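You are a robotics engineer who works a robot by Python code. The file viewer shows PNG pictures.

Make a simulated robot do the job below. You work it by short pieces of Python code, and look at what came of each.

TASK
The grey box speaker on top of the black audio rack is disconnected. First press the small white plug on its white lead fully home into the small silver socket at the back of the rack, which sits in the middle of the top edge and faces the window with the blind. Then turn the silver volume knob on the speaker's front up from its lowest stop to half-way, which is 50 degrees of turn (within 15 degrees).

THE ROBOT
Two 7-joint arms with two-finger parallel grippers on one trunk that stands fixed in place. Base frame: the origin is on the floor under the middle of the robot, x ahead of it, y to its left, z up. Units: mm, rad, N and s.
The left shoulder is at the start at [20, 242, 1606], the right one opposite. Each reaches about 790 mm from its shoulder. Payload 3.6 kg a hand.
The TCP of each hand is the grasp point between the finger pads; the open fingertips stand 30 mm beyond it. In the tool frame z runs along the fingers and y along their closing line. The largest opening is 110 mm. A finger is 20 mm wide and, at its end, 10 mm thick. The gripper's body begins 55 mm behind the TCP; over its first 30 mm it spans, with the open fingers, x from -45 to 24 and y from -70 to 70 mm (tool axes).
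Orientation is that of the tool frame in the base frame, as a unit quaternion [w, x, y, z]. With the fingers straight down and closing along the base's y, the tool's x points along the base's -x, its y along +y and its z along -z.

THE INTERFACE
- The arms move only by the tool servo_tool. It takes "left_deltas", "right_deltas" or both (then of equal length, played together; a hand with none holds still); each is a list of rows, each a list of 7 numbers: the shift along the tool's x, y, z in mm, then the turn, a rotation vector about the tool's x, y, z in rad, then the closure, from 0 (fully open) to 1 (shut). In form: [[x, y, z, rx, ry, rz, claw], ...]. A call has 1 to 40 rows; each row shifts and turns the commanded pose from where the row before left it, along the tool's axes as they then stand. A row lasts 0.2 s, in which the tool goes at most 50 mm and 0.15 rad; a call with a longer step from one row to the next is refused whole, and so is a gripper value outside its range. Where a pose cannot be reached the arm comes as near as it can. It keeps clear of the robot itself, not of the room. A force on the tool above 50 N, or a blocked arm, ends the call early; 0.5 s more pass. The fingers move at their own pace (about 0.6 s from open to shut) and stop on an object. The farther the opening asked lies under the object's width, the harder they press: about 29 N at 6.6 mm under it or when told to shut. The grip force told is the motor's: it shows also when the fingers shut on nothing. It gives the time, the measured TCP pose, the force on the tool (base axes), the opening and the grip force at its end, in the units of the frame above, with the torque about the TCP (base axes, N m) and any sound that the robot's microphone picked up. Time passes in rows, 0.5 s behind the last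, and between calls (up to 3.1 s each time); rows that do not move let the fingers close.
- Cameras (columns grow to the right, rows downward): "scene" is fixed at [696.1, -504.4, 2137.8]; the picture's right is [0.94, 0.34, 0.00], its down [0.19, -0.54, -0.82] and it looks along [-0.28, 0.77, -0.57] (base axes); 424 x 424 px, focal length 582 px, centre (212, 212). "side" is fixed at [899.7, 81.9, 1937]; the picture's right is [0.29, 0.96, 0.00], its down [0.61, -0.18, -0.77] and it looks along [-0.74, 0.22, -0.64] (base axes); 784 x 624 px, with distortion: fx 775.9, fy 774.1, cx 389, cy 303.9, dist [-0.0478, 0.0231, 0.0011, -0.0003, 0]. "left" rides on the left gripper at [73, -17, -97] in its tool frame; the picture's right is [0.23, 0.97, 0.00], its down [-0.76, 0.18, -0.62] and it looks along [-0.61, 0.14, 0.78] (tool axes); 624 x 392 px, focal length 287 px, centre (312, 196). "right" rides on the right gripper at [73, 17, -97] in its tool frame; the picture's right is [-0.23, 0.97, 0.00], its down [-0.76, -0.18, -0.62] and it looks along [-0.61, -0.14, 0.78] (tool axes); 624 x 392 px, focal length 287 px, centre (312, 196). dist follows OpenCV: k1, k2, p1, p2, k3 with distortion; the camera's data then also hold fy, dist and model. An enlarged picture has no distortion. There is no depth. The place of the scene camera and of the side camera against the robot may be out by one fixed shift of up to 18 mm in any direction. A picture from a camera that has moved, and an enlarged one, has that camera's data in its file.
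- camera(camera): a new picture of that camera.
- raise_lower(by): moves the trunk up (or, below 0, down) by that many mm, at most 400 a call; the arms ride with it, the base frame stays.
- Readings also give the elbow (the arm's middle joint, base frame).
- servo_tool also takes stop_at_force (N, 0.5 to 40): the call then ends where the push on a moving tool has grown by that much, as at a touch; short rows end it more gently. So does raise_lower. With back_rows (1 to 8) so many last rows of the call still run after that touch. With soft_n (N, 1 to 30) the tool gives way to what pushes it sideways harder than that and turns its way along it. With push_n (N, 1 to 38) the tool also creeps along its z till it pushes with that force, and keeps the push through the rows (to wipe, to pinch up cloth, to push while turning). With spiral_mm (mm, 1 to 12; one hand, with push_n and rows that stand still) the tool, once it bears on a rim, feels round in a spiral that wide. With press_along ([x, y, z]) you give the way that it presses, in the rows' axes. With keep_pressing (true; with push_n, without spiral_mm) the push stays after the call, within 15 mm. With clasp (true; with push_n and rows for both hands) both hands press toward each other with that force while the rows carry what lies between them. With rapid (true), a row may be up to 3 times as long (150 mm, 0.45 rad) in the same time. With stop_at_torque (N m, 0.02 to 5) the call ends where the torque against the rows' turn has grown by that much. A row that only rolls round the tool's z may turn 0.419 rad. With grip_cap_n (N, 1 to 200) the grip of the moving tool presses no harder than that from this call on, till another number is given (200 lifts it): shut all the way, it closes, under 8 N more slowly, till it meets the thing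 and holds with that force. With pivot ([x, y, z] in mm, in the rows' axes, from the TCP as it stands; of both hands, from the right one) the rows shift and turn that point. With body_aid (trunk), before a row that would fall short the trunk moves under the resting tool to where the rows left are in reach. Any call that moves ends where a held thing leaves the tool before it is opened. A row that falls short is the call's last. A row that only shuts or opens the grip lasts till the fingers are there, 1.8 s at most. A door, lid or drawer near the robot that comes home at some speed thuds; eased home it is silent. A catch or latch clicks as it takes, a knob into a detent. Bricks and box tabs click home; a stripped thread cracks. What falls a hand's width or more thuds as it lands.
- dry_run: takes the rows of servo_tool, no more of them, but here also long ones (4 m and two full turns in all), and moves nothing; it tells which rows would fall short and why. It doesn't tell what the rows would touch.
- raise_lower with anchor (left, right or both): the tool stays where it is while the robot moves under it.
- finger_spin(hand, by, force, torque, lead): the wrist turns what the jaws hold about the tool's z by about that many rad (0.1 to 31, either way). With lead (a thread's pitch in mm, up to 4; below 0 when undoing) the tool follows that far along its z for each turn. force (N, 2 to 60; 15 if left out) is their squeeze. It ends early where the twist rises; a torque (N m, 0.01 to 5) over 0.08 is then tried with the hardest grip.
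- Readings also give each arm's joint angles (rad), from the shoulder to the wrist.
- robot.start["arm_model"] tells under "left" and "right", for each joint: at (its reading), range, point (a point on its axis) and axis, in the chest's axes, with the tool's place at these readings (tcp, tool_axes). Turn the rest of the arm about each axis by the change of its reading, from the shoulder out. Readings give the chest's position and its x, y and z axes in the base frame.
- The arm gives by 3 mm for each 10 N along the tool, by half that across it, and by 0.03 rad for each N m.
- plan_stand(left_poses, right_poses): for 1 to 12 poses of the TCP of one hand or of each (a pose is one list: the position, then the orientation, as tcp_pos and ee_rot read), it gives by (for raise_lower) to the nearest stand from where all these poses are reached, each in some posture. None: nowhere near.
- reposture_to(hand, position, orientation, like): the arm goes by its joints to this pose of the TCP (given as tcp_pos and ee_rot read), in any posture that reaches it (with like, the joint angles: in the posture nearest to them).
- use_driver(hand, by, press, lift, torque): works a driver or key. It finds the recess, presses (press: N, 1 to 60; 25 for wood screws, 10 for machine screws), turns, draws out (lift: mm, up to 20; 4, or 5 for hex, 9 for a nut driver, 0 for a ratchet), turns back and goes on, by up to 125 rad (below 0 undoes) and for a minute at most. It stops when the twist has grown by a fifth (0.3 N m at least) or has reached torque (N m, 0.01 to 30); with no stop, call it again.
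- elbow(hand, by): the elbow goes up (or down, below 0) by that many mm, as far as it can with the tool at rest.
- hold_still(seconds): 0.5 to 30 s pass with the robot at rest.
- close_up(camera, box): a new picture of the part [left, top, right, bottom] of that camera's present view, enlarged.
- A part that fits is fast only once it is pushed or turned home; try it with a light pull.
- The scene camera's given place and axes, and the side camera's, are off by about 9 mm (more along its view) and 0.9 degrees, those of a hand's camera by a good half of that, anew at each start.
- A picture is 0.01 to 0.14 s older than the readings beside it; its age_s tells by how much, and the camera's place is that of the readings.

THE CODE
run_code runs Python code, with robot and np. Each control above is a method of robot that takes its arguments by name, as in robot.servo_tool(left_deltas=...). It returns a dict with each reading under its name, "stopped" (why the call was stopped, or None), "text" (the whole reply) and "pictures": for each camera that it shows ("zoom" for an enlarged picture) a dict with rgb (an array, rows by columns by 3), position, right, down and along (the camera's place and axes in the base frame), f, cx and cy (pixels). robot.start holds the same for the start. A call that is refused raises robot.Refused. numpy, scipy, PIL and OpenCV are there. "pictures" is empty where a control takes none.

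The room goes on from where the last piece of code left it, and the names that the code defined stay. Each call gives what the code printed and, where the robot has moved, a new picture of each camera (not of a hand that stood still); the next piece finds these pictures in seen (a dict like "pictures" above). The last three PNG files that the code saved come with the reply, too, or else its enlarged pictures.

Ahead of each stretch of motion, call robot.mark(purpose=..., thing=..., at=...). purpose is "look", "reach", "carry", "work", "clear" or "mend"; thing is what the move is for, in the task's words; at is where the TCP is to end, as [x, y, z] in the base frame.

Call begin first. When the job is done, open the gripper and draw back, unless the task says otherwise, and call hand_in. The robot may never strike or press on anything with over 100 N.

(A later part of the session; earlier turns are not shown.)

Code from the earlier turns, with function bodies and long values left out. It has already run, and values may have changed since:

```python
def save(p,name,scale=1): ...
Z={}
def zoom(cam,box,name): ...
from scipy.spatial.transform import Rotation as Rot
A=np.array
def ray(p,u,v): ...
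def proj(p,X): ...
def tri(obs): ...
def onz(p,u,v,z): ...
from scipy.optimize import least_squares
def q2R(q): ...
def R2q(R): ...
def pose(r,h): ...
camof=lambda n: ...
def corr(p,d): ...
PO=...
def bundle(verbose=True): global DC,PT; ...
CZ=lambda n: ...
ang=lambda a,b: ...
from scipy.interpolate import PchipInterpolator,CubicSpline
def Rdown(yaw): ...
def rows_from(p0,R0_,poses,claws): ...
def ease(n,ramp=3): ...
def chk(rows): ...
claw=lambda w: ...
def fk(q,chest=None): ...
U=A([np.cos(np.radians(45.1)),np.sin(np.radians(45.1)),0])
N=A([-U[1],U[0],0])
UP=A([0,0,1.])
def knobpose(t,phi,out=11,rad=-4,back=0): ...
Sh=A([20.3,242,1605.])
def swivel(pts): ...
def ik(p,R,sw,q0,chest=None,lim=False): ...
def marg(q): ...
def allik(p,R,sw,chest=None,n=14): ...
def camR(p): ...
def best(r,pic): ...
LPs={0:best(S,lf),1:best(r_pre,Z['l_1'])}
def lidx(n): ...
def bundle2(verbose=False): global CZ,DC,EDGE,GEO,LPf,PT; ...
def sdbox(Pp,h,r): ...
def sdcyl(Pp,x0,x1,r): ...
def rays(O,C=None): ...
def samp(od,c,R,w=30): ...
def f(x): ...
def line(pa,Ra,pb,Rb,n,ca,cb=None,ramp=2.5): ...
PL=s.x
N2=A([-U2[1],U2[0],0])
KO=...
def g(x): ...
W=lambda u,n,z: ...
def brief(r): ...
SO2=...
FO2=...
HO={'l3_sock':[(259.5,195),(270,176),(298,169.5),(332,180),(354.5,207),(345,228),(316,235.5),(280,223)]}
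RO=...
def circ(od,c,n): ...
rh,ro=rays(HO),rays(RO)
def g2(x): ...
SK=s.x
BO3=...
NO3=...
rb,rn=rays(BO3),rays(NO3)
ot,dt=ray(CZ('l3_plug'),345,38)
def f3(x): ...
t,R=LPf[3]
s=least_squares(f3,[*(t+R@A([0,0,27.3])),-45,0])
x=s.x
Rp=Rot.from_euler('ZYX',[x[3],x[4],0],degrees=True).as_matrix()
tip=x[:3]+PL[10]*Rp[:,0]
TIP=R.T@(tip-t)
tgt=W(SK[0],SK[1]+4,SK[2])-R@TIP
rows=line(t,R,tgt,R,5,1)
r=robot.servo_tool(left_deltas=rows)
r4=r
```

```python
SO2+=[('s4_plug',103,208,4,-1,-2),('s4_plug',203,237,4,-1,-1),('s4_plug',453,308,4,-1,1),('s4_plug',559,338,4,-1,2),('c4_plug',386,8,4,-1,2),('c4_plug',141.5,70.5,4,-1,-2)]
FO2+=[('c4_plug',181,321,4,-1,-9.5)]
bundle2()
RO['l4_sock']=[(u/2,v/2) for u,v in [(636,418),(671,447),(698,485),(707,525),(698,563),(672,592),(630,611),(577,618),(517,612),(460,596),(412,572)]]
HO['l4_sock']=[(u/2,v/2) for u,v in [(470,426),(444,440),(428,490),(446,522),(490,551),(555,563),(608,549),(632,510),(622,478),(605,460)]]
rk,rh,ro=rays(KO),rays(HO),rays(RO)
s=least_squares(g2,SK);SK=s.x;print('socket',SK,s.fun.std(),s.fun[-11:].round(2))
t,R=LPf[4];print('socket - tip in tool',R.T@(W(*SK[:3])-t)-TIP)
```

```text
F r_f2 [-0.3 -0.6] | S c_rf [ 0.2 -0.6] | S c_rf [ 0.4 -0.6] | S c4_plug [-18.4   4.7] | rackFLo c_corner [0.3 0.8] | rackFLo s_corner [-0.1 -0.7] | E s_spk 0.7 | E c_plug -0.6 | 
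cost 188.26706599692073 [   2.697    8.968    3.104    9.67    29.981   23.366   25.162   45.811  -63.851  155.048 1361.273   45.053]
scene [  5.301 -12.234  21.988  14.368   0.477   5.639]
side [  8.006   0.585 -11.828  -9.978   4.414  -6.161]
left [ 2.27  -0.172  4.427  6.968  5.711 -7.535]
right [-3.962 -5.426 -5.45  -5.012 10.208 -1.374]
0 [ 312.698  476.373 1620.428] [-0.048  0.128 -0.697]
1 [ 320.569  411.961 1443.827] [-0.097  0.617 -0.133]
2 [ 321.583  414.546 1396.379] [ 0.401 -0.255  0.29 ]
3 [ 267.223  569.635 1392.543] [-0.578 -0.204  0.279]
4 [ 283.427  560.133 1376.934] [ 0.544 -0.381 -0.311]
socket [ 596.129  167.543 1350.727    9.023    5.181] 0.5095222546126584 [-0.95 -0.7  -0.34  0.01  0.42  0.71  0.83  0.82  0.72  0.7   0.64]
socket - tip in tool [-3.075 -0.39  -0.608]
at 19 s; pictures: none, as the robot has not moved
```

```python
SO2[-1]=('c4_plug',141.5,70.5,4,-1,-1)
bundle2()
rk,rh,ro=rays(KO),rays(HO),rays(RO)
s=least_squares(g2,SK);SK=s.x;print('socket',SK,s.fun.std(),s.fun[-11:].round(2))
t,R=LPf[4];print('socket - tip in tool',R.T@(W(*SK[:3])-t)-TIP)
# from this pose's pictures alone
rk=rays({'c4_plug':[(u/2,v/2) for u,v in [(419,668),(430,645),(455,624),(495,614),(518,620),(533,640)]]});rh=rays({'l4_sock':HO['l4_sock']});ro=rays({'l4_sock':RO['l4_sock']})
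s=least_squares(g2,SK);print(s.x,s.fun.std(),R.T@(W(*s.x[:3])-t)-TIP)
```

```text
F r_f2 [-0.3 -0.6] | S c_rf [ 0.2 -0.6] | S c_rf [ 0.4 -0.7] | rackFLo c_corner [0.4 0.8] | rackFLo s_corner [-0.1 -0.7] | E s_spk 0.7 | E c_plug -0.5 | 
cost 38.75273726336144 [   2.81     9.169    2.688    9.672   29.98    23.354   25.172   45.928  -63.775  154.911 1361.383   45.027]
scene [  5.26  -11.719  21.97   14.801   0.57    6.121]
side [  8.538   1.052 -11.937  -9.398   3.734  -5.951]
left [ 2.336 -0.156  4.43   7.073  5.252 -7.401]
right [-3.932 -5.327 -5.44  -4.343 10.036 -1.558]
0 [ 312.823  476.441 1620.448] [ 0.077  0.196 -0.677]
1 [ 320.671  411.889 1443.942] [ 0.004  0.545 -0.018]
2 [ 321.685  414.453 1396.522] [ 0.504 -0.347  0.433]
3 [ 267.257  569.582 1392.628] [-0.543 -0.257  0.364]
4 [ 283.052  560.34  1376.617] [ 0.169 -0.174 -0.629]
socket [ 596.151  167.695 1350.664    8.951    5.11 ] 0.28279072450707504 [-0.48 -0.38 -0.2  -0.03  0.2   0.37  0.41  0.35  0.26  0.27  0.3 ]
socket - tip in tool [-3.331 -0.268 -0.86 ]
[ 596.223  167.524 1350.938    8.841    5.078] 0.1200194170928981 [-3.501 -0.197 -1.134]
at 19 s; pictures: none, as the robot has not moved
```

```python
robot.mark(purpose='work',thing='small white plug into the silver socket',at=[float(v) for v in (t+R@A([-13,-.25,-.9])).round()])
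rows=[[-2,-.25,-.85,0,0,0,1]]+[[-d,0,0,0,0,0,1] for d in (2.5,2.5,2,2,1.5,1,1,.8,.7)]
r=robot.servo_tool(left_deltas=rows,stop_at_force=20);brief(r);r5=r
Z['l_5']=robot.camera(camera='left')['pictures']['left'];LPs[5]=best(r5,Z['l_5']);print(R.T@(LPs[5][0]-t),R.T@A(r['left_force']))
zoom('left',[262,160,342,230],'l5_sock');save(Z['l5_sock'],'l5_sock.png',2)
zoom('scene',[175,190,225,240],'c5_plug');save(Z['c5_plug'],'c5_plug.png',2)
zoom('side',[565,190,695,300],'s5_plug')
```

```text
{'stopped': None, 'clock': 21.2, 'left_tcp_pos': [290.7, 552.3, 1377.3], 'left_ee_rot': [-0.004, 0.379, 0.925, 0.003], 'left_force': [-2.8, 7.4, 1.6], 'left_ft_torque': [0.2, 0.08, 0.05], 'left_width': 16.9, 'left_finger_force': 28.8, 'left_joint angles': [1.628, -0.012, 1.742, 1.833, 1.058, 1.656, 0.051], 'left_elbow': [335.3, 265.7, 1622.4], "left joints allow a turn about the tool's z of": [4.712, -3.491]}
['heard: snap']
[-12.      0.071  -0.299] [ 7.199  3.281 -1.602]
l5_sock (392, 624, 3) {'f': 1609.1, 'cx': 368.0, 'cy': 201.6}
c5_plug (424, 424, 3) {'f': 4939.3, 'cx': 313.8, 'cy': 186.6}
s5_plug (630, 784, 3) {'f': 4388.6, 'cx': -980.1, 'cy': 651.9}
at 21 s; pictures: scene, left, side, l5_sock.png, c5_plug.png, s5_plug.png
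```

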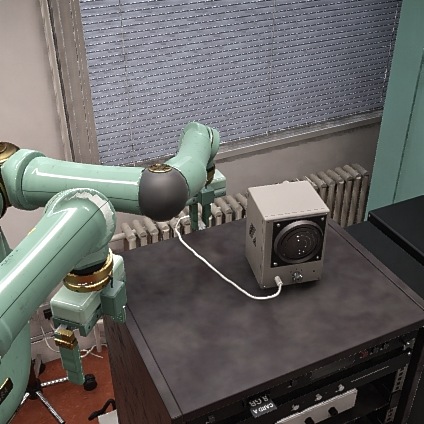

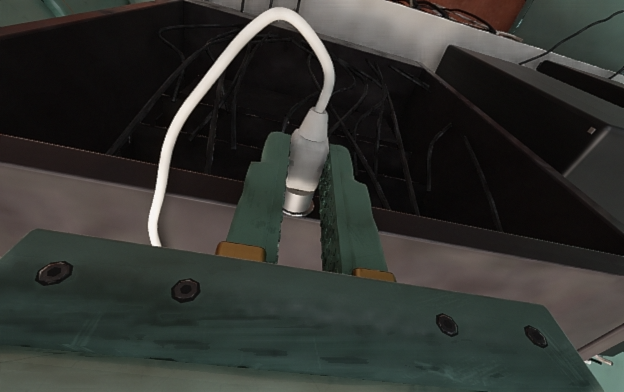

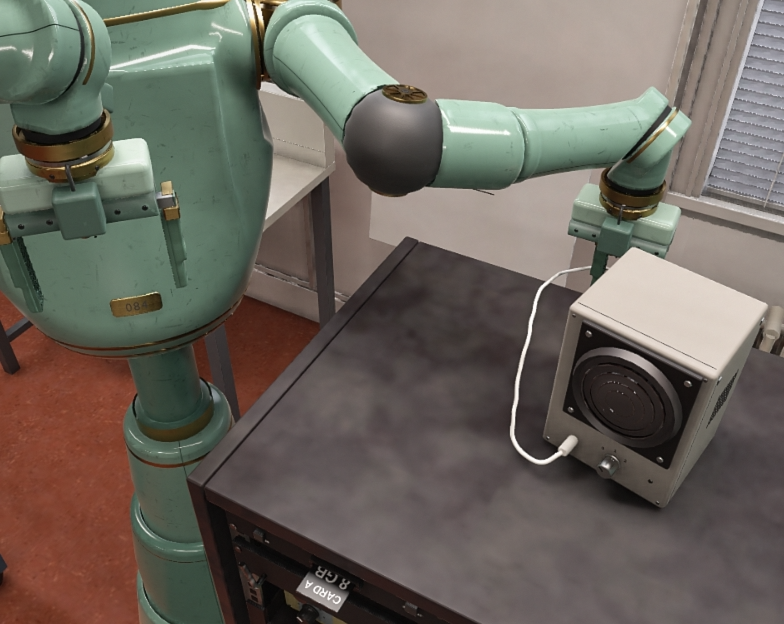

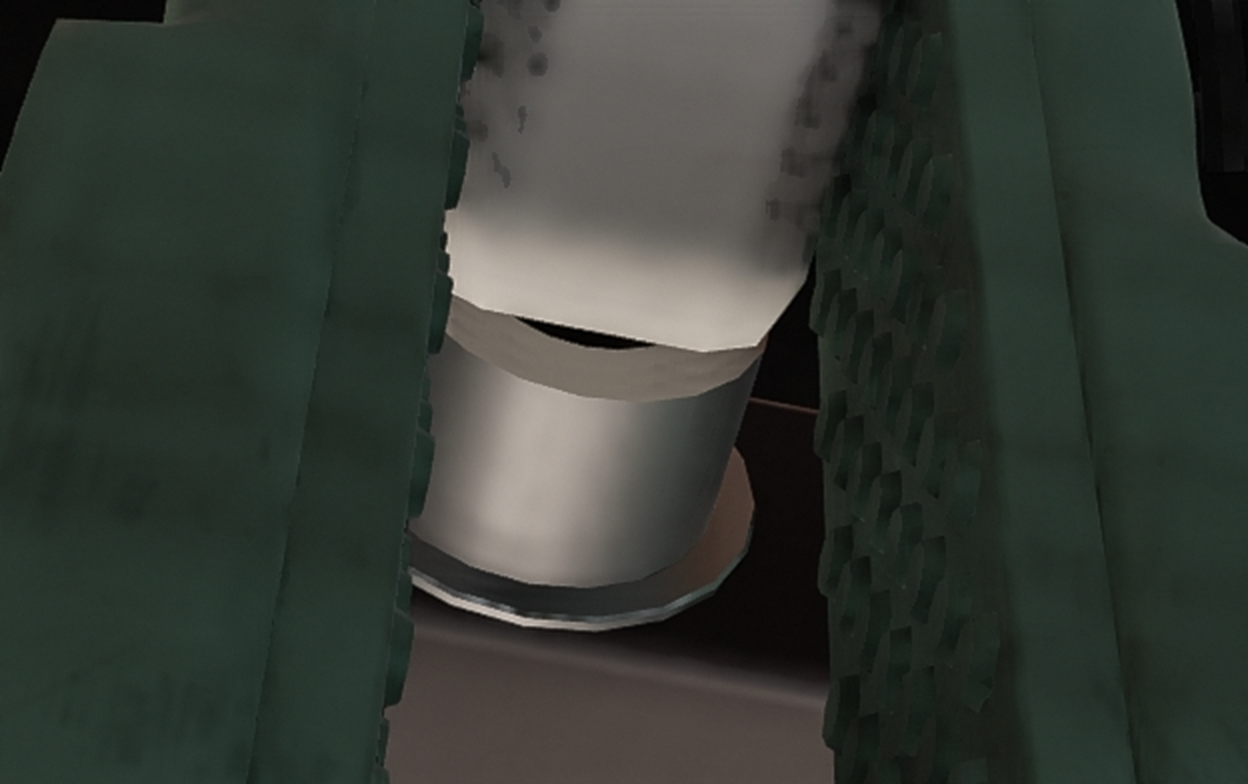

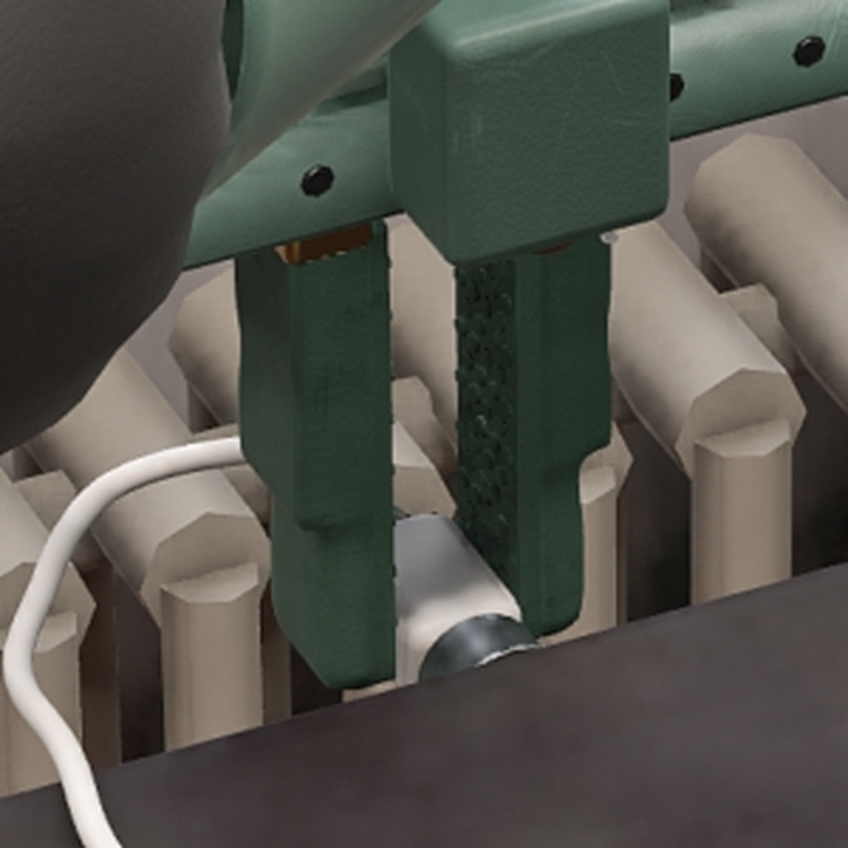

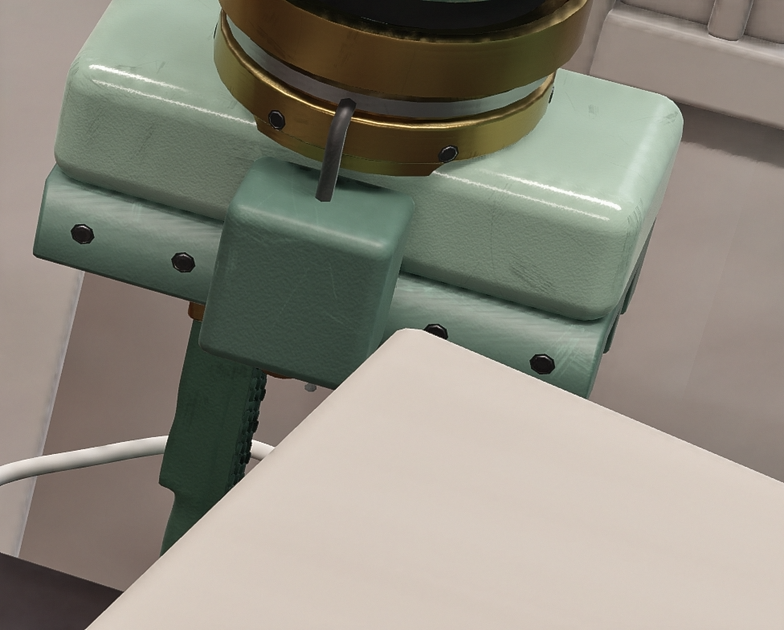

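```python
SO2+=[('s5_plug',82,234,5,-1,-2),('s5_plug',183,263,5,-1,-1),('s5_plug',542,364,5,-1,2),('c5_plug',404.5,25,5,-1,2),('c5_plug',158.5,90,5,-1,-1)]
PO['sock top']=[('l3_sock',0,0)];del PO['sock top']
bundle2()
t5,R5=LPf[5];print(R.T@(t5+R5@TIP-t-R@TIP))
rk=rays({'c5_plug':[(u/2,v/2) for u,v in [(419,668),(430,645),(455,624),(495,614),(518,620),(533,640)]]})
rh=rays({'l5_sock':[(u/2,v/2) for u,v in [(517,318),(560,340),(615,349),(653,344)]]});ro=rays({'l5_sock':[(u/2,v/2) for u,v in [(447,335),(480,360),(525,382),(585,398),(650,401),(705,393),(745,374),(764,346)]]})
s=least_squares(lambda x:g2([*x,8.86,5.07]),SK[:3]);print(s.x,s.fun.std(),R5.T@(W(*s.x[:3])-t5)-TIP,'pin length',PL[10]-PL[6])
```

```text
F r_f2 [-0.3 -0.6] | S c_rf [ 0.4 -0.6] | rackFLo c_corner [0.4 0.8] | rackFLo s_corner [-0.1 -0.7] | E s_spk 0.7 | E c_plug -0.6 | 
cost 41.16646001059958 [   2.608    9.125    3.065    9.671   29.981   23.313   25.181   45.935  -63.841  154.896 1361.161   45.027]
scene [  5.026 -12.389  21.887  14.136   0.839   5.984]
side [  8.303   0.717 -12.047  -9.951   4.043  -5.806]
left [ 2.325 -0.156  4.438  7.089  5.319 -7.429]
right [-3.883 -5.403 -5.443 -4.835  9.749 -1.495]
0 [ 312.887  476.466 1620.338] [ 0.141  0.221 -0.787]
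1 [ 320.764  411.887 1443.798] [ 0.098  0.543 -0.162]
2 [ 321.785  414.455 1396.359] [ 0.604 -0.345  0.27 ]
3 [ 267.382  569.617 1392.399] [-0.419 -0.222  0.135]
4 [ 283.162  560.389 1376.359] [ 0.279 -0.125 -0.887]
5 [ 291.145  551.867 1377.713] [-0.479 -0.074  0.799]
[-11.478  -0.14   -0.889]
[ 596.317  167.829 1350.33 ] 0.09632322095630416 [8.277 0.065 0.435] pin length 9.39315605746562
at 21 s; pictures: none, as the robot has not moved
```

```python
r=robot.servo_tool(left_deltas=[[-1.2,.3,0,0,0,0,1],[-1.2,.3,0,0,0,0,1],[-1,0,0,0,0,0,1],[-.8,0,0,0,0,0,1]],stop_at_force=12);brief(r);r6=r
Z['l_6']=robot.camera(camera='left')['pictures']['left'];b6=best(r6,Z['l_6']);print(R.T@(b6[0]-t),R.T@A(r['left_force']))
zoom('left',[262,160,342,230],'l6_sock');save(Z['l6_sock'],'l6_sock.png',2)
zoom('scene',[175,190,225,240],'c6_plug');save(Z['c6_plug'],'c6_plug.png',2)
```

```text
{'stopped': None, 'clock': 22.3, 'left_tcp_pos': [293.0, 550.8, 1378.5], 'left_ee_rot': [-0.005, 0.379, 0.925, 0.002], 'left_force': [-6.8, 9.1, -2.4], 'left_ft_torque': [0.2, 0.18, 0.01], 'left_width': 16.9, 'left_finger_force': 29.0, 'left_joint angles': [1.627, -0.019, 1.74, 1.831, 1.056, 1.656, 0.058], 'left_elbow': [331.3, 263.3, 1617.7], "left joints allow a turn about the tool's z of": [4.712, -3.491]}
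[]
[-13.175  -0.492  -1.494] [11.236  1.675  2.401]
l6_sock (392, 624, 3) {'f': 1609.1, 'cx': 368.0, 'cy': 201.6}
c6_plug (424, 424, 3) {'f': 4939.3, 'cx': 313.8, 'cy': 186.6}
at 22 s; pictures: scene, side, l6_sock.png, c6_plug.png
```

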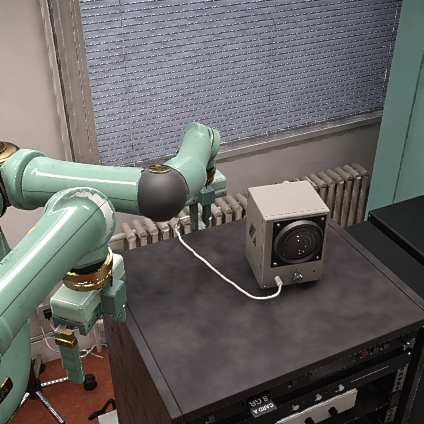

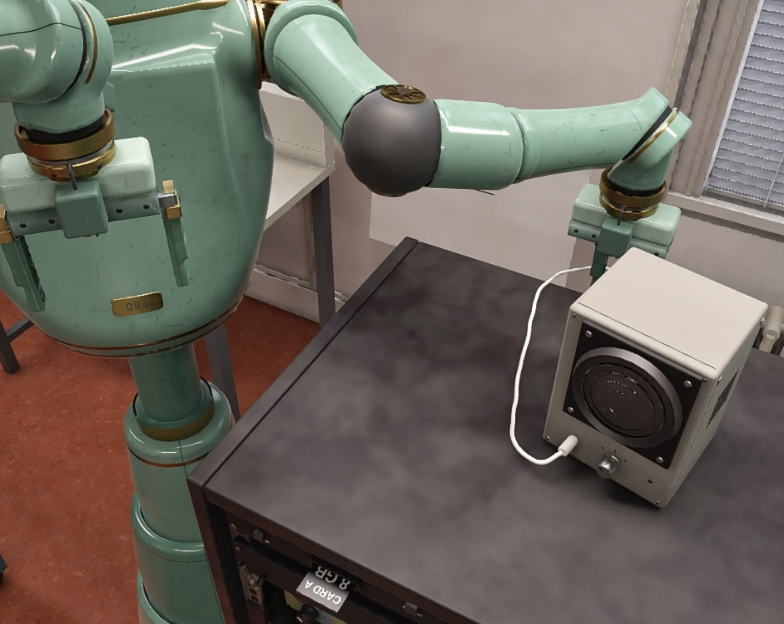

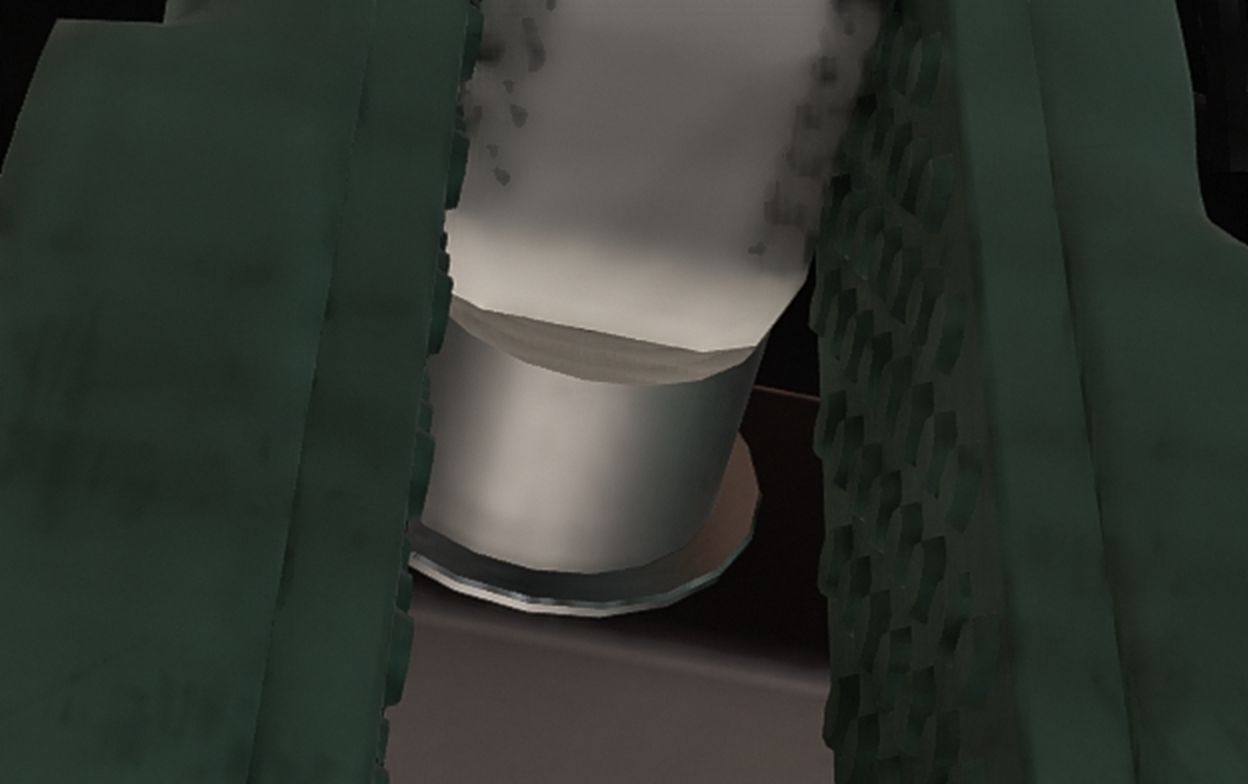

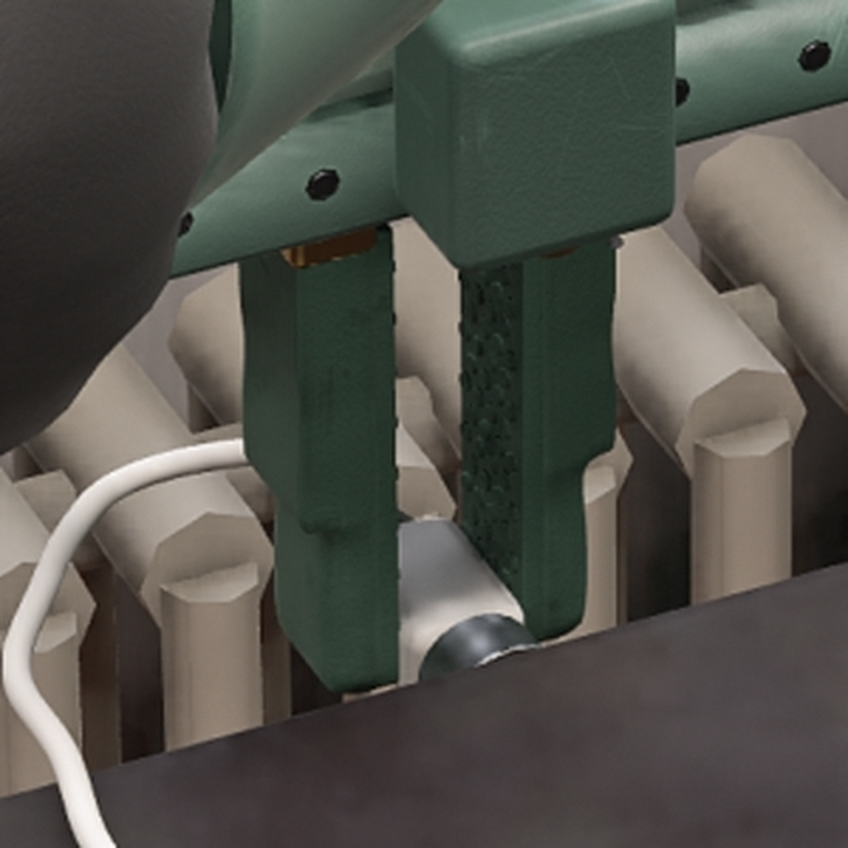

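```python
r=robot.servo_tool(left_deltas=[[-1.3,.2,0,0,0,0,1],[-1.3,0,0,0,0,0,1],[-1,0,0,0,0,0,1]],stop_at_force=10);brief(r);r7=r
Z['l_7']=robot.camera(camera='left')['pictures']['left'];b7=best(r7,Z['l_7']);print(R.T@(b7[0]-t),R.T@A(r['left_force']))
zoom('left',[262,160,342,230],'l7_sock');save(Z['l7_sock'],'l7_sock.png',2)
zoom('scene',[175,190,225,240],'c7_plug');save(Z['c7_plug'],'c7_plug.png',2)
```

```text
{'stopped': None, 'clock': 23.1, 'left_tcp_pos': [293.0, 550.7, 1378.6], 'left_ee_rot': [-0.006, 0.379, 0.925, 0.003], 'left_force': [-11.2, 13.9, 2.3], 'left_ft_torque': [0.22, 0.2, 0.01], 'left_width': 16.9, 'left_finger_force': 28.5, 'left_joint angles': [1.623, -0.024, 1.737, 1.831, 1.058, 1.656, 0.066], 'left_elbow': [331.7, 265.9, 1617.6], "left joints allow a turn about the tool's z of": [4.712, -3.491]}
[]
[-13.656   0.033  -1.86 ] [17.741  1.981 -2.298]
l7_sock (392, 624, 3) {'f': 1609.1, 'cx': 368.0, 'cy': 201.6}
c7_plug (424, 424, 3) {'f': 4939.3, 'cx': 313.8, 'cy': 186.6}
at 23 s; pictures: scene, side, l7_sock.png, c7_plug.png
```

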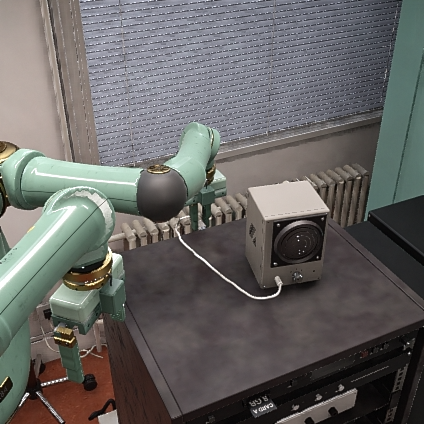

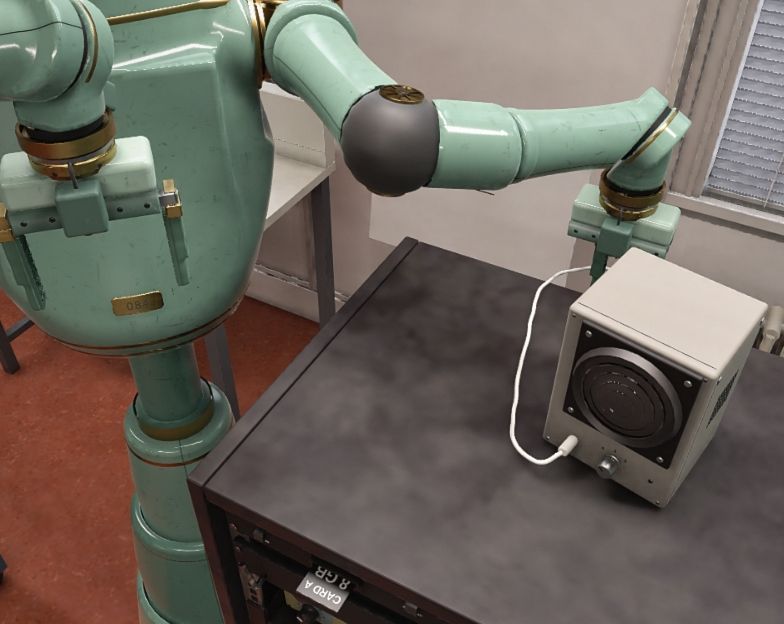

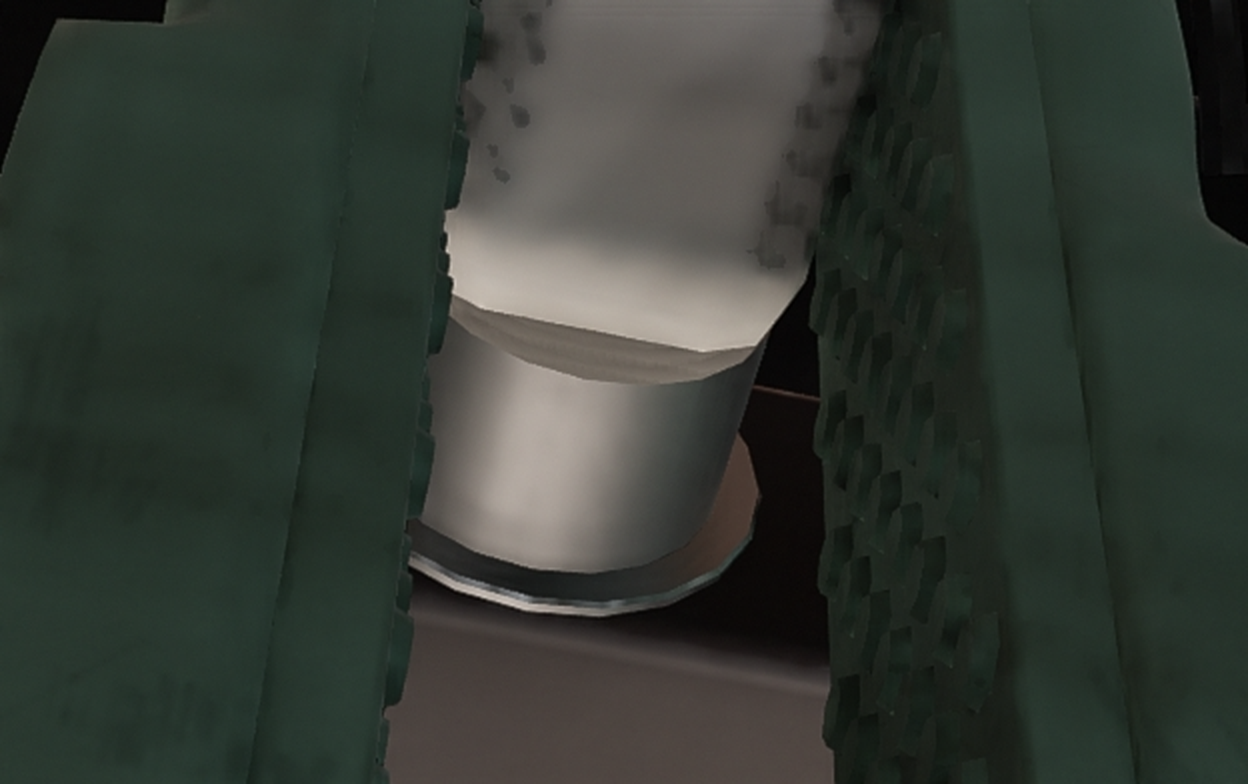

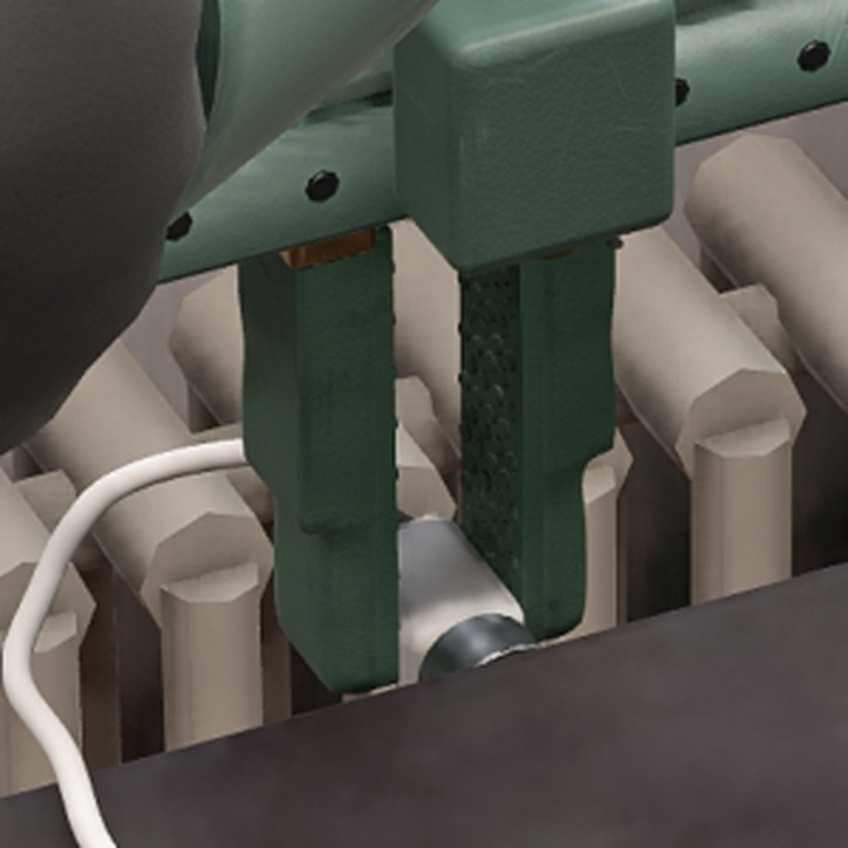

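```python
r=robot.servo_tool(left_deltas=[[d,y,0,0,0,0,1] for d,y in ((2.5,-.2),(3.5,-.3),(2.5,-.2),(1.5,0))]);fx=(R.T@A(r['left_force']));print(fx)
d=float(np.clip((fx[0]+2.7)/1.6,0,4.5));print(d)
r=robot.servo_tool(left_deltas=[[d*.6,0,0,0,0,0,1],[d*.4,0,0,0,0,0,1]]);brief(r);r8=r
Z['l_8']=robot.camera(camera='left')['pictures']['left'];b8=best(r8,Z['l_8']);print(R.T@(b8[0]-t),R.T@A(r['left_force']))
zoom('left',[262,160,342,230],'l8_sock');save(Z['l8_sock'],'l8_sock.png',2)
zoom('scene',[260,240,330,310],'c8_knob');save(Z['c8_knob'],'c8_knob.png',2)
zoom('side',[550,410,670,510],'s8_knob')
```

```text
[ 2.618 -0.341  1.301]
3.323443926505468
{'stopped': None, 'clock': 24.8, 'left_tcp_pos': [292.7, 551.1, 1378.3], 'left_ee_rot': [0.002, 0.38, 0.925, 0.001], 'left_force': [2.6, -2.1, -2.2], 'left_ft_torque': [-0.05, -0.04, -0.01], 'left_width': 16.9, 'left_finger_force': 28.8, 'left_joint angles': [1.632, 0.002, 1.745, 1.831, 1.061, 1.663, 0.035], 'left_elbow': [333.6, 271.0, 1618.4], "left joints allow a turn about the tool's z of": [4.887, -3.491]}
[]
[-13.178  -0.282  -1.206] [-3.325  0.342  2.199]
l8_sock (392, 624, 3) {'f': 1609.1, 'cx': 368.0, 'cy': 201.6}
c8_knob (424, 424, 3) {'f': 3528.1, 'cx': -290.7, 'cy': -169.6}
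s8_knob (630, 784, 3) {'f': 4808.0, 'cx': -986.7, 'cy': -660.5}
at 25 s; pictures: scene, right, side, l8_sock.png, c8_knob.png, s8_knob.png
```

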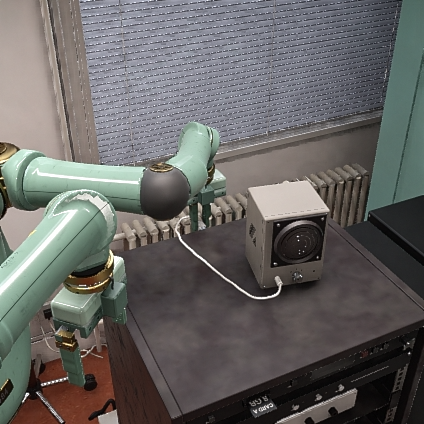

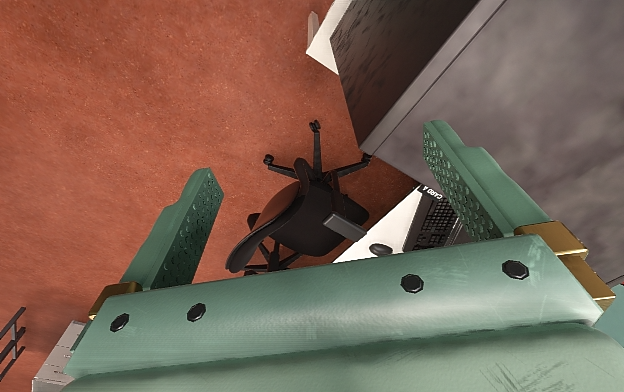

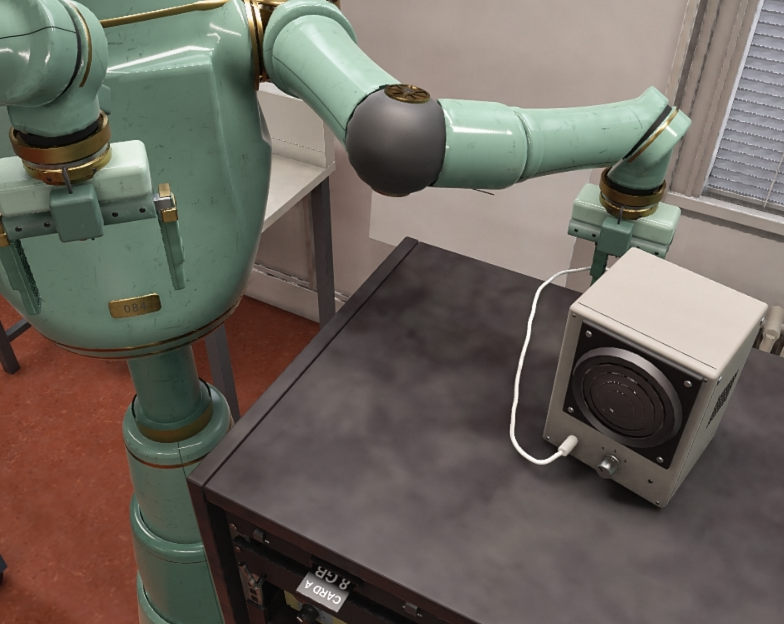

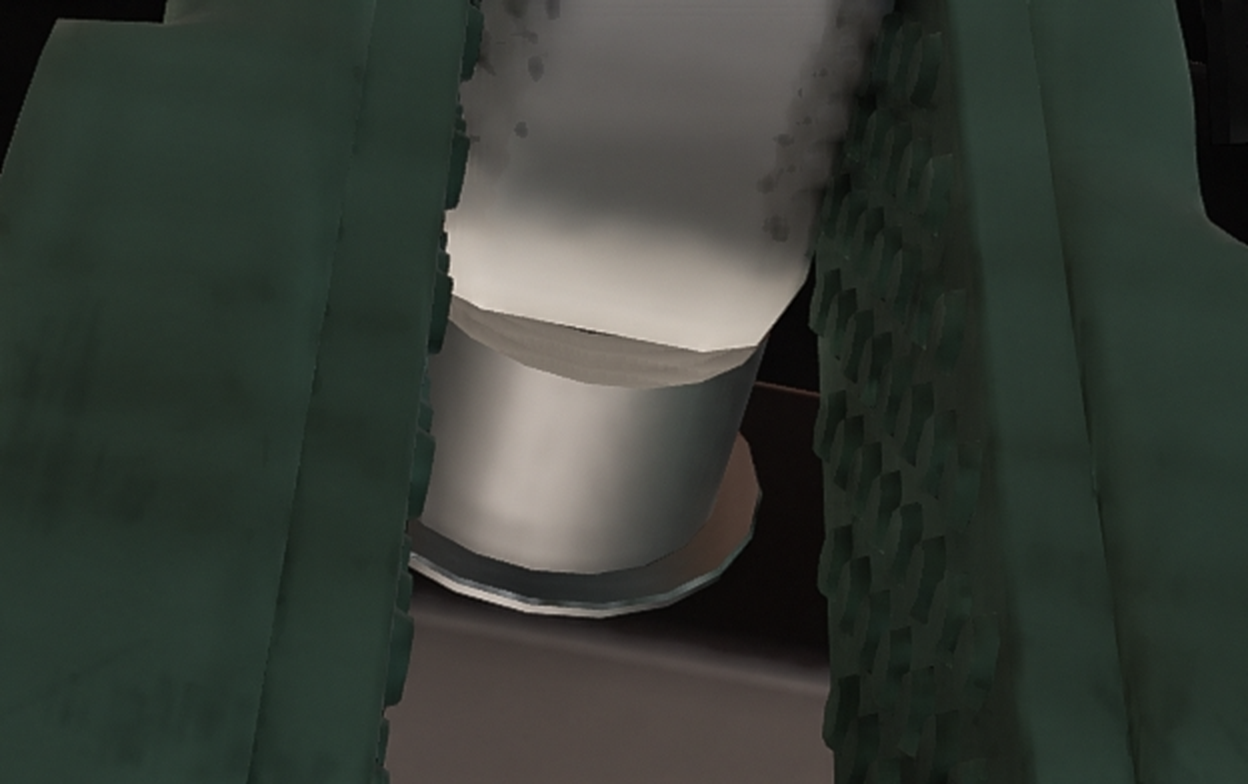

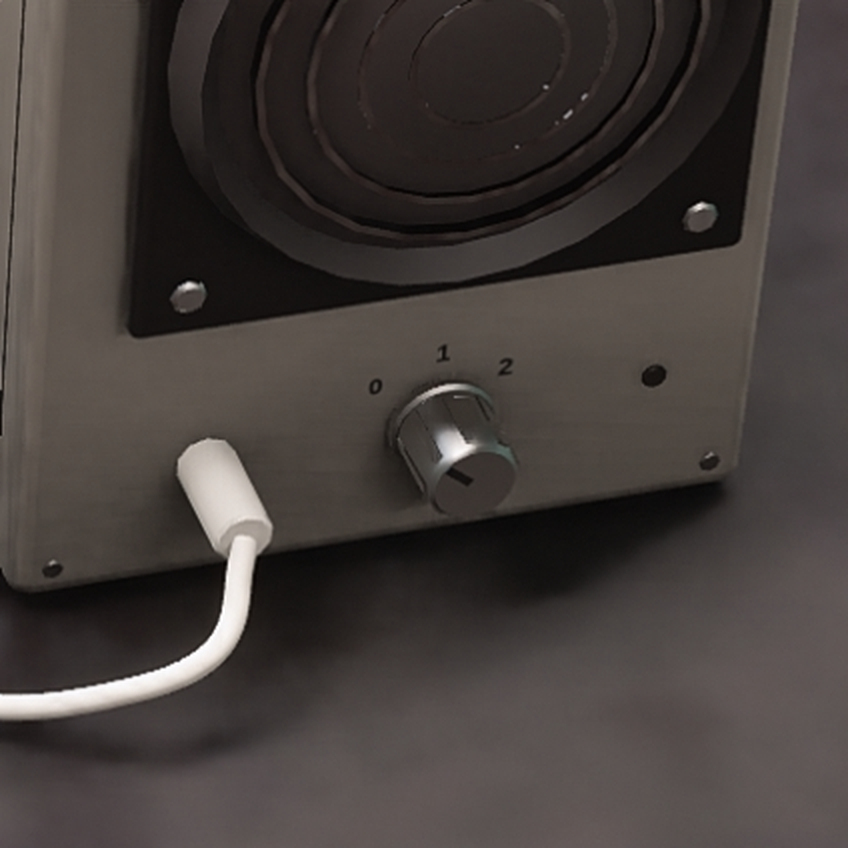

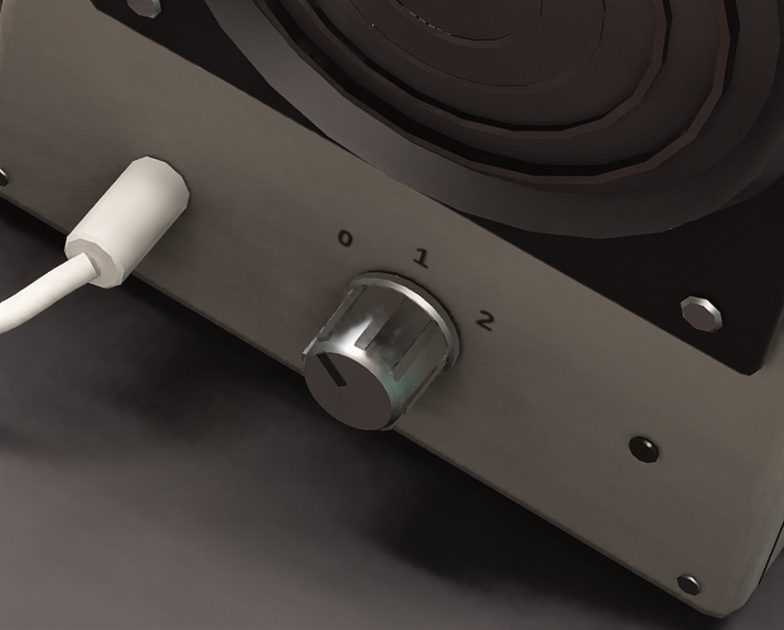

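```python
d=(PT['screwBR']-PT['screwBL'])+(PT['boltBR']-PT['boltBL'])+(PT['boltTR']-PT['boltTL']);a=np.arctan2(d[1],d[0]);print(np.degrees(a))
RR=A([np.cos(a),np.sin(a),0]);FF=A([RR[1],-RR[0],0])
fo=np.mean([PT[k]@FF for k in('n0','n1','n2')]);K0=PT['knob face']-FF*(PT['knob face']@FF-fo);print('K0',K0)
sp=lambda X:A([(X-K0)@RR,(X-K0)@FF,(X-K0)[2]]).round(1)
for k in ('knob face','lead exit','led','n0','n1','n2','screwBL','screwBR','screwTL','boltBL','boltTR','sidescrewB'):print(k,sp(PT[k]))
def onf(n,u,v,f_):
    o,d=ray(CZ(n),u,v);return o+d*((K0+FF*f_-o)@FF)/(d@FF)
kl=sp(PT['knob face'])[1]
print('face rim',[sp(onf('s_knob',u,v,kl)) for u,v in [(305,372),(330,350),(368,367),(391,405),(368,430),(325,410)]])
print('skirt',[sp(onf('s_knob',u,v,1)) for u,v in [(351,282),(380,272),(425,289),(458,345),(450,366)]])
print('mark',[sp(onf('s_knob',u,v,kl)) for u,v in [(322,354),(342,385)]],[sp(onf('c8_knob',u/2,v/2,kl)) for u,v in [(448,470),(470,482)]])
# woofer ring front edge
WO={'s_spk':[(288,325),(300,285),(340,258),(400,263),(460,298),(505,355),(517,410),(495,450),(440,465),(380,448),(320,392)],'c_spk':[(174,262),(190,215),(225,186),(270,175),(310,186),(329,220),(320,265),(285,300),(235,311),(190,295)]}
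rw=rays(WO);s=least_squares(lambda x:circ(rw,K0+RR*x[0]+FF*x[1]+UP*x[2],FF)-x[3],[0,10,85,48]);print('ring',s.x,s.fun.std())
print('top',sp(tri([(CZ('s_spk'),283,153),(CZ('c_spk'),133,155)])[0]),sp(tri([(CZ('s_spk'),611,305),(CZ('c_spk'),359,125)])[0]))
```

```text
33.177343446175
K0 [ 547.714  409.149 1387.946]
knob face [-0.  16.3  0. ]
lead exit [-39.8  19.4  -0.9]
led [37.3  0.7  2.8]
n0 [-11.3  -0.1   9.4]
n1 [-0.1  0.1 14.2]
n2 [11.2  0.   9.2]
screwBL [-65.   -0.  -18.2]
screwBR [ 49.1   0.2 -18.4]
screwTL [-64.7  -0.2 137.4]
boltBL [-46.7   6.2  39.8]
boltTR [ 39.5   5.7 131. ]
sidescrewB [ -71.8 -103.   133.7]
face rim [array([-6.6, 16.3, -1.5]), array([-4. , 16.3,  5.6]), array([ 1.8, 16.3,  6.6]), array([ 6.4, 16.3,  1.9]), array([ 4.3, 16.3, -5.6]), array([-2.3, 16.3, -6.7])]
skirt [array([-8.4,  1. ,  2.8]), array([-4.8,  1. ,  8. ]), array([2. , 1. , 9.7]), array([8.8, 1. , 2.6]), array([ 8.6,  1. , -2.4])]
mark [array([-5. , 16.3,  4. ]), array([-1. , 16.3,  0.2])] [array([-4.4, 16.3,  3.9]), array([-0.4, 16.3,  0.5])]
ring [-3.669  8.744 82.692 45.341] 1.0932960016395292
top [-69.7  -2.7 142.7] [ 55.2  -4.  142.1]
at 25 s; pictures: none, as the robot has not moved
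```

```python
def boxpts(x,y,z,st=4):
    g_=np.stack(np.meshgrid(*[np.linspace(a,b,max(2,int(abs(b-a)/st)+1)) for a,b in(x,y,z)],indexing='ij'),-1)
    m=np.zeros(g_.shape[:3],bool);m[[0,-1]]=1;m[:,[0,-1]]=1;m[:,:,[0,-1]]=1;return g_[m]
def hand(w):
    h=w/2
    fi=np.vstack([boxpts((-10,10),(s_*h,s_*(h+10.5)),(5,30),2) for s_ in(1,-1)]+[boxpts((-10,10),(s_*h,s_*(h+15)),(-55,5)) for s_ in(1,-1)])
    return {'fing':fi,'body':np.vstack([boxpts((-24,24),(-57,57),(-72,-55)),boxpts((-27,27),(-57,57),(-102,-72))]),'box':boxpts((-45,-23),(-17,17),(-96,-55)),'wrist':boxpts((-36,36),(-36,36),(-230,-102),8),'cam':boxpts((55,95),(-36,2),(-122,-82),6)}
def obst(X):
    Q=(X-K0)@np.column_stack([RR,FF,UP])
    top=np.maximum(X[:,2]-1361.3,np.maximum(X@N-155,335-X@U))
    spk=sdbox(Q-A([-7.5,-59,59]),A([65,59,85]),2)
    ring=np.minimum(sdcyl((Q-A([-3.7,0,85]))[:,[1,0,2]],0,12,49),sdbox(Q-A([-3.7,0,85]),A([51,6,53]),1))
    ex=sdcyl((Q-A([-39.8,0,-1]))[:,[1,0,2]],0,20,5.7);ld=sdcyl((Q-A([-42,0,-3]))[:,[1,0,2]],20,45,5)
    return {'top':top,'spk':np.minimum(spk,ring),'lead':np.minimum(ex,ld)}
def clear(p,R,w,H=None):
    o={}
    for k,v in (H or hand(w)).items():
        for j,d in obst(p+v@R.T).items(): o[k+'-'+j]=round(float(d.min()),1)
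    return o
H=hand(25)
for t_ in (54,57,60,62):
    for phi in (-50,-42,-30,0,8):
        o=clear(*knobpose(t_,phi,out=12,rad=-3),25,H);print(t_,phi,{k:v for k,v in o.items() if v<18})
```

```text
54 -50 {'fing-top': 3.3, 'fing-spk': 3.9, 'fing-lead': -3.2, 'body-top': 16.2, 'box-spk': 16.0}
54 -42 {'fing-top': 4.7, 'fing-spk': 3.9, 'fing-lead': -1.4, 'box-spk': 13.6}
54 -30 {'fing-top': 7.5, 'fing-spk': 3.9, 'fing-lead': 2.7, 'box-spk': 13.6}
54 0 {'fing-top': 17.8, 'fing-spk': 3.9, 'fing-lead': 11.1, 'box-spk': 13.6}
54 8 {'fing-top': 14.7, 'fing-spk': 3.9, 'fing-lead': 10.6, 'box-spk': 13.6}
57 -50 {'fing-top': 3.6, 'fing-spk': 3.6, 'fing-lead': -3.2, 'box-spk': 12.3}
57 -42 {'fing-top': 5.0, 'fing-spk': 3.6, 'fing-lead': -2.0, 'box-spk': 8.6}
57 -30 {'fing-top': 7.8, 'fing-spk': 3.6, 'fing-lead': 2.2, 'box-spk': 8.6}
57 0 {'fing-spk': 3.6, 'fing-lead': 11.1, 'box-spk': 8.6}
57 8 {'fing-top': 15.1, 'fing-spk': 3.6, 'fing-lead': 10.6, 'box-spk': 8.6}
60 -50 {'fing-top': 3.9, 'fing-spk': 3.3, 'fing-lead': -3.2, 'box-spk': 9.7}
60 -42 {'fing-top': 5.3, 'fing-spk': 3.3, 'fing-lead': -2.2, 'box-spk': 3.5}
60 -30 {'fing-top': 8.2, 'fing-spk': 3.3, 'fing-lead': 2.2, 'box-spk': 3.5}
60 0 {'fing-spk': 3.3, 'fing-lead': 11.1, 'box-spk': 3.5}
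60 8 {'fing-top': 15.5, 'fing-spk': 3.3, 'fing-lead': 10.6, 'box-spk': 3.5}
62 -50 {'fing-top': 4.1, 'fing-spk': 2.9, 'fing-lead': -3.2, 'box-spk': 8.8}
62 -42 {'fing-top': 5.5, 'fing-spk': 3.0, 'fing-lead': -2.6, 'box-spk': 0.2}
62 -30 {'fing-top': 8.5, 'fing-spk': 3.2, 'fing-lead': 2.3, 'box-spk': 0.2}
62 0 {'fing-spk': 3.2, 'fing-lead': 11.1, 'box-spk': 0.2}
62 8 {'fing-top': 15.8, 'fing-spk': 3.2, 'fing-lead': 10.6, 'box-spk': 0.2}
at 25 s; pictures: none, as the robot has not moved
```

```python
TK=56
KP=lambda phi,do=0,dr=0:knobpose(TK,phi,out=11.5+do,rad=-4+dr)
t8,R8=b8;R8=Rdown(135.35);tN=t8+R8@A([-2.5,0,0])
pP,RP=KP(-23,15,30)
ax=np.cross(-UP,RP[:,2]);tv=ax/np.linalg.norm(ax)*np.arcsin(np.linalg.norm(ax));Rz=Rot.from_rotvec(-tv).as_matrix()@RP;yE=np.degrees(np.arctan2(Rz[1,0],Rz[0,0]));print(pP,yE,np.degrees(np.linalg.norm(tv)))
up1=tN+[0,0,50]
way=A([up1,[305,520,1468],[345,425,1505],[425,345,1515],[505,330,1490],pP])
cs=CubicSpline([0,.14,.38,.62,.84,1],way,bc_type='natural');ya=PchipInterpolator([0,.75,.9,1],[0,.86,.975,1]);ti=PchipInterpolator([0,.5,.7,.9,1],[0,0,.25,.82,1])
s=ease(29)
posesT=[(cs(k),Rot.from_rotvec(tv*float(ti(k))).as_matrix()@Rdown(135.35+(yE-135.35)*float(ya(k)))) for k in s]
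chk(rows_from(up1,R8,posesT,[0]*len(s)))
H=hand(30)
for p,R_ in posesT[::2]:
    o=clear(p,R_,30,H);k=min(o,key=o.get);w=p-190*R_[:,2];print(p.round(),k,o[k],w.round(),np.linalg.norm(w-Sh).round())
allp=[(up1,R8)]+posesT+[KP(-26,5,15),KP(-29)]+[KP(ph) for ph in (-20,-10,-4,-2,0,2,4,6)]
print([(ph,np.linalg.norm(KP(ph)[0]-190*KP(ph)[1][:,2]-Sh).round()) for ph in (-4,-2,0,2,4)])
print(len(allp),robot.dry_run(left_deltas=rows_from(tN,R8,allp,[1]*len(allp)))['text'])
```

```text
[ 554.76   362.05  1434.773] -49.704048347469204 40.25881010992141
29 rows, max step 19.4 0.169
[ 295.  548. 1431.] fing-top 39.3 [ 295.  548. 1621.] 411.0
[ 299.  538. 1447.] fing-top 56.1 [ 299.  538. 1637.] 407.0
[ 305.  520. 1468.] body-spk 67.7 [ 305.  520. 1658.] 401.0
[ 314.  494. 1484.] body-spk 56.0 [ 314.  494. 1674.] 393.0
[ 326.  463. 1495.] body-spk 41.8 [ 326.  463. 1685.] 386.0
[ 342.  430. 1504.] body-spk 58.4 [ 342.  430. 1694.] 383.0
[ 363.  400. 1510.] cam-spk 60.0 [ 363.  400. 1700.] 389.0
[ 388.  373. 1514.] body-spk 57.0 [ 388.  372. 1704.] 402.0
[ 416.  351. 1515.] fing-spk 46.1 [ 416.  341. 1705.] 420.0
[ 444.  335. 1514.] fing-spk 26.5 [ 445.  309. 1702.] 441.0
[ 472.  328. 1507.] fing-spk 13.6 [ 475.  280. 1691.] 464.0
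[ 499.  328. 1494.] fing-spk 7.4 [ 503.  251. 1668.] 487.0
[ 524.  339. 1473.] fing-spk 8.1 [ 529.  236. 1632.] 510.0
[ 546.  355. 1447.] fing-spk 7.5 [ 552.  237. 1596.] 532.0
[ 555.  362. 1435.] fing-spk 6.2 [ 561.  239. 1580.] 542.0
[(-4, np.float64(594.0)), (-2, np.float64(599.0)), (0, np.float64(605.0)), (2, np.float64(610.0)), (4, np.float64(616.0))]
40 left hand would fall short: row 40 (row 40: the arm is stretched; short by 3.0 mm and 0.07 rad; no clear posture reaches the last pose from here; it does with the tool turned by [0.209, -0.384, -0.297] rad about the base axes; with body_aid the robot looks for a place from which the rows are in reach)
at 25 s; pictures: scene, side
```

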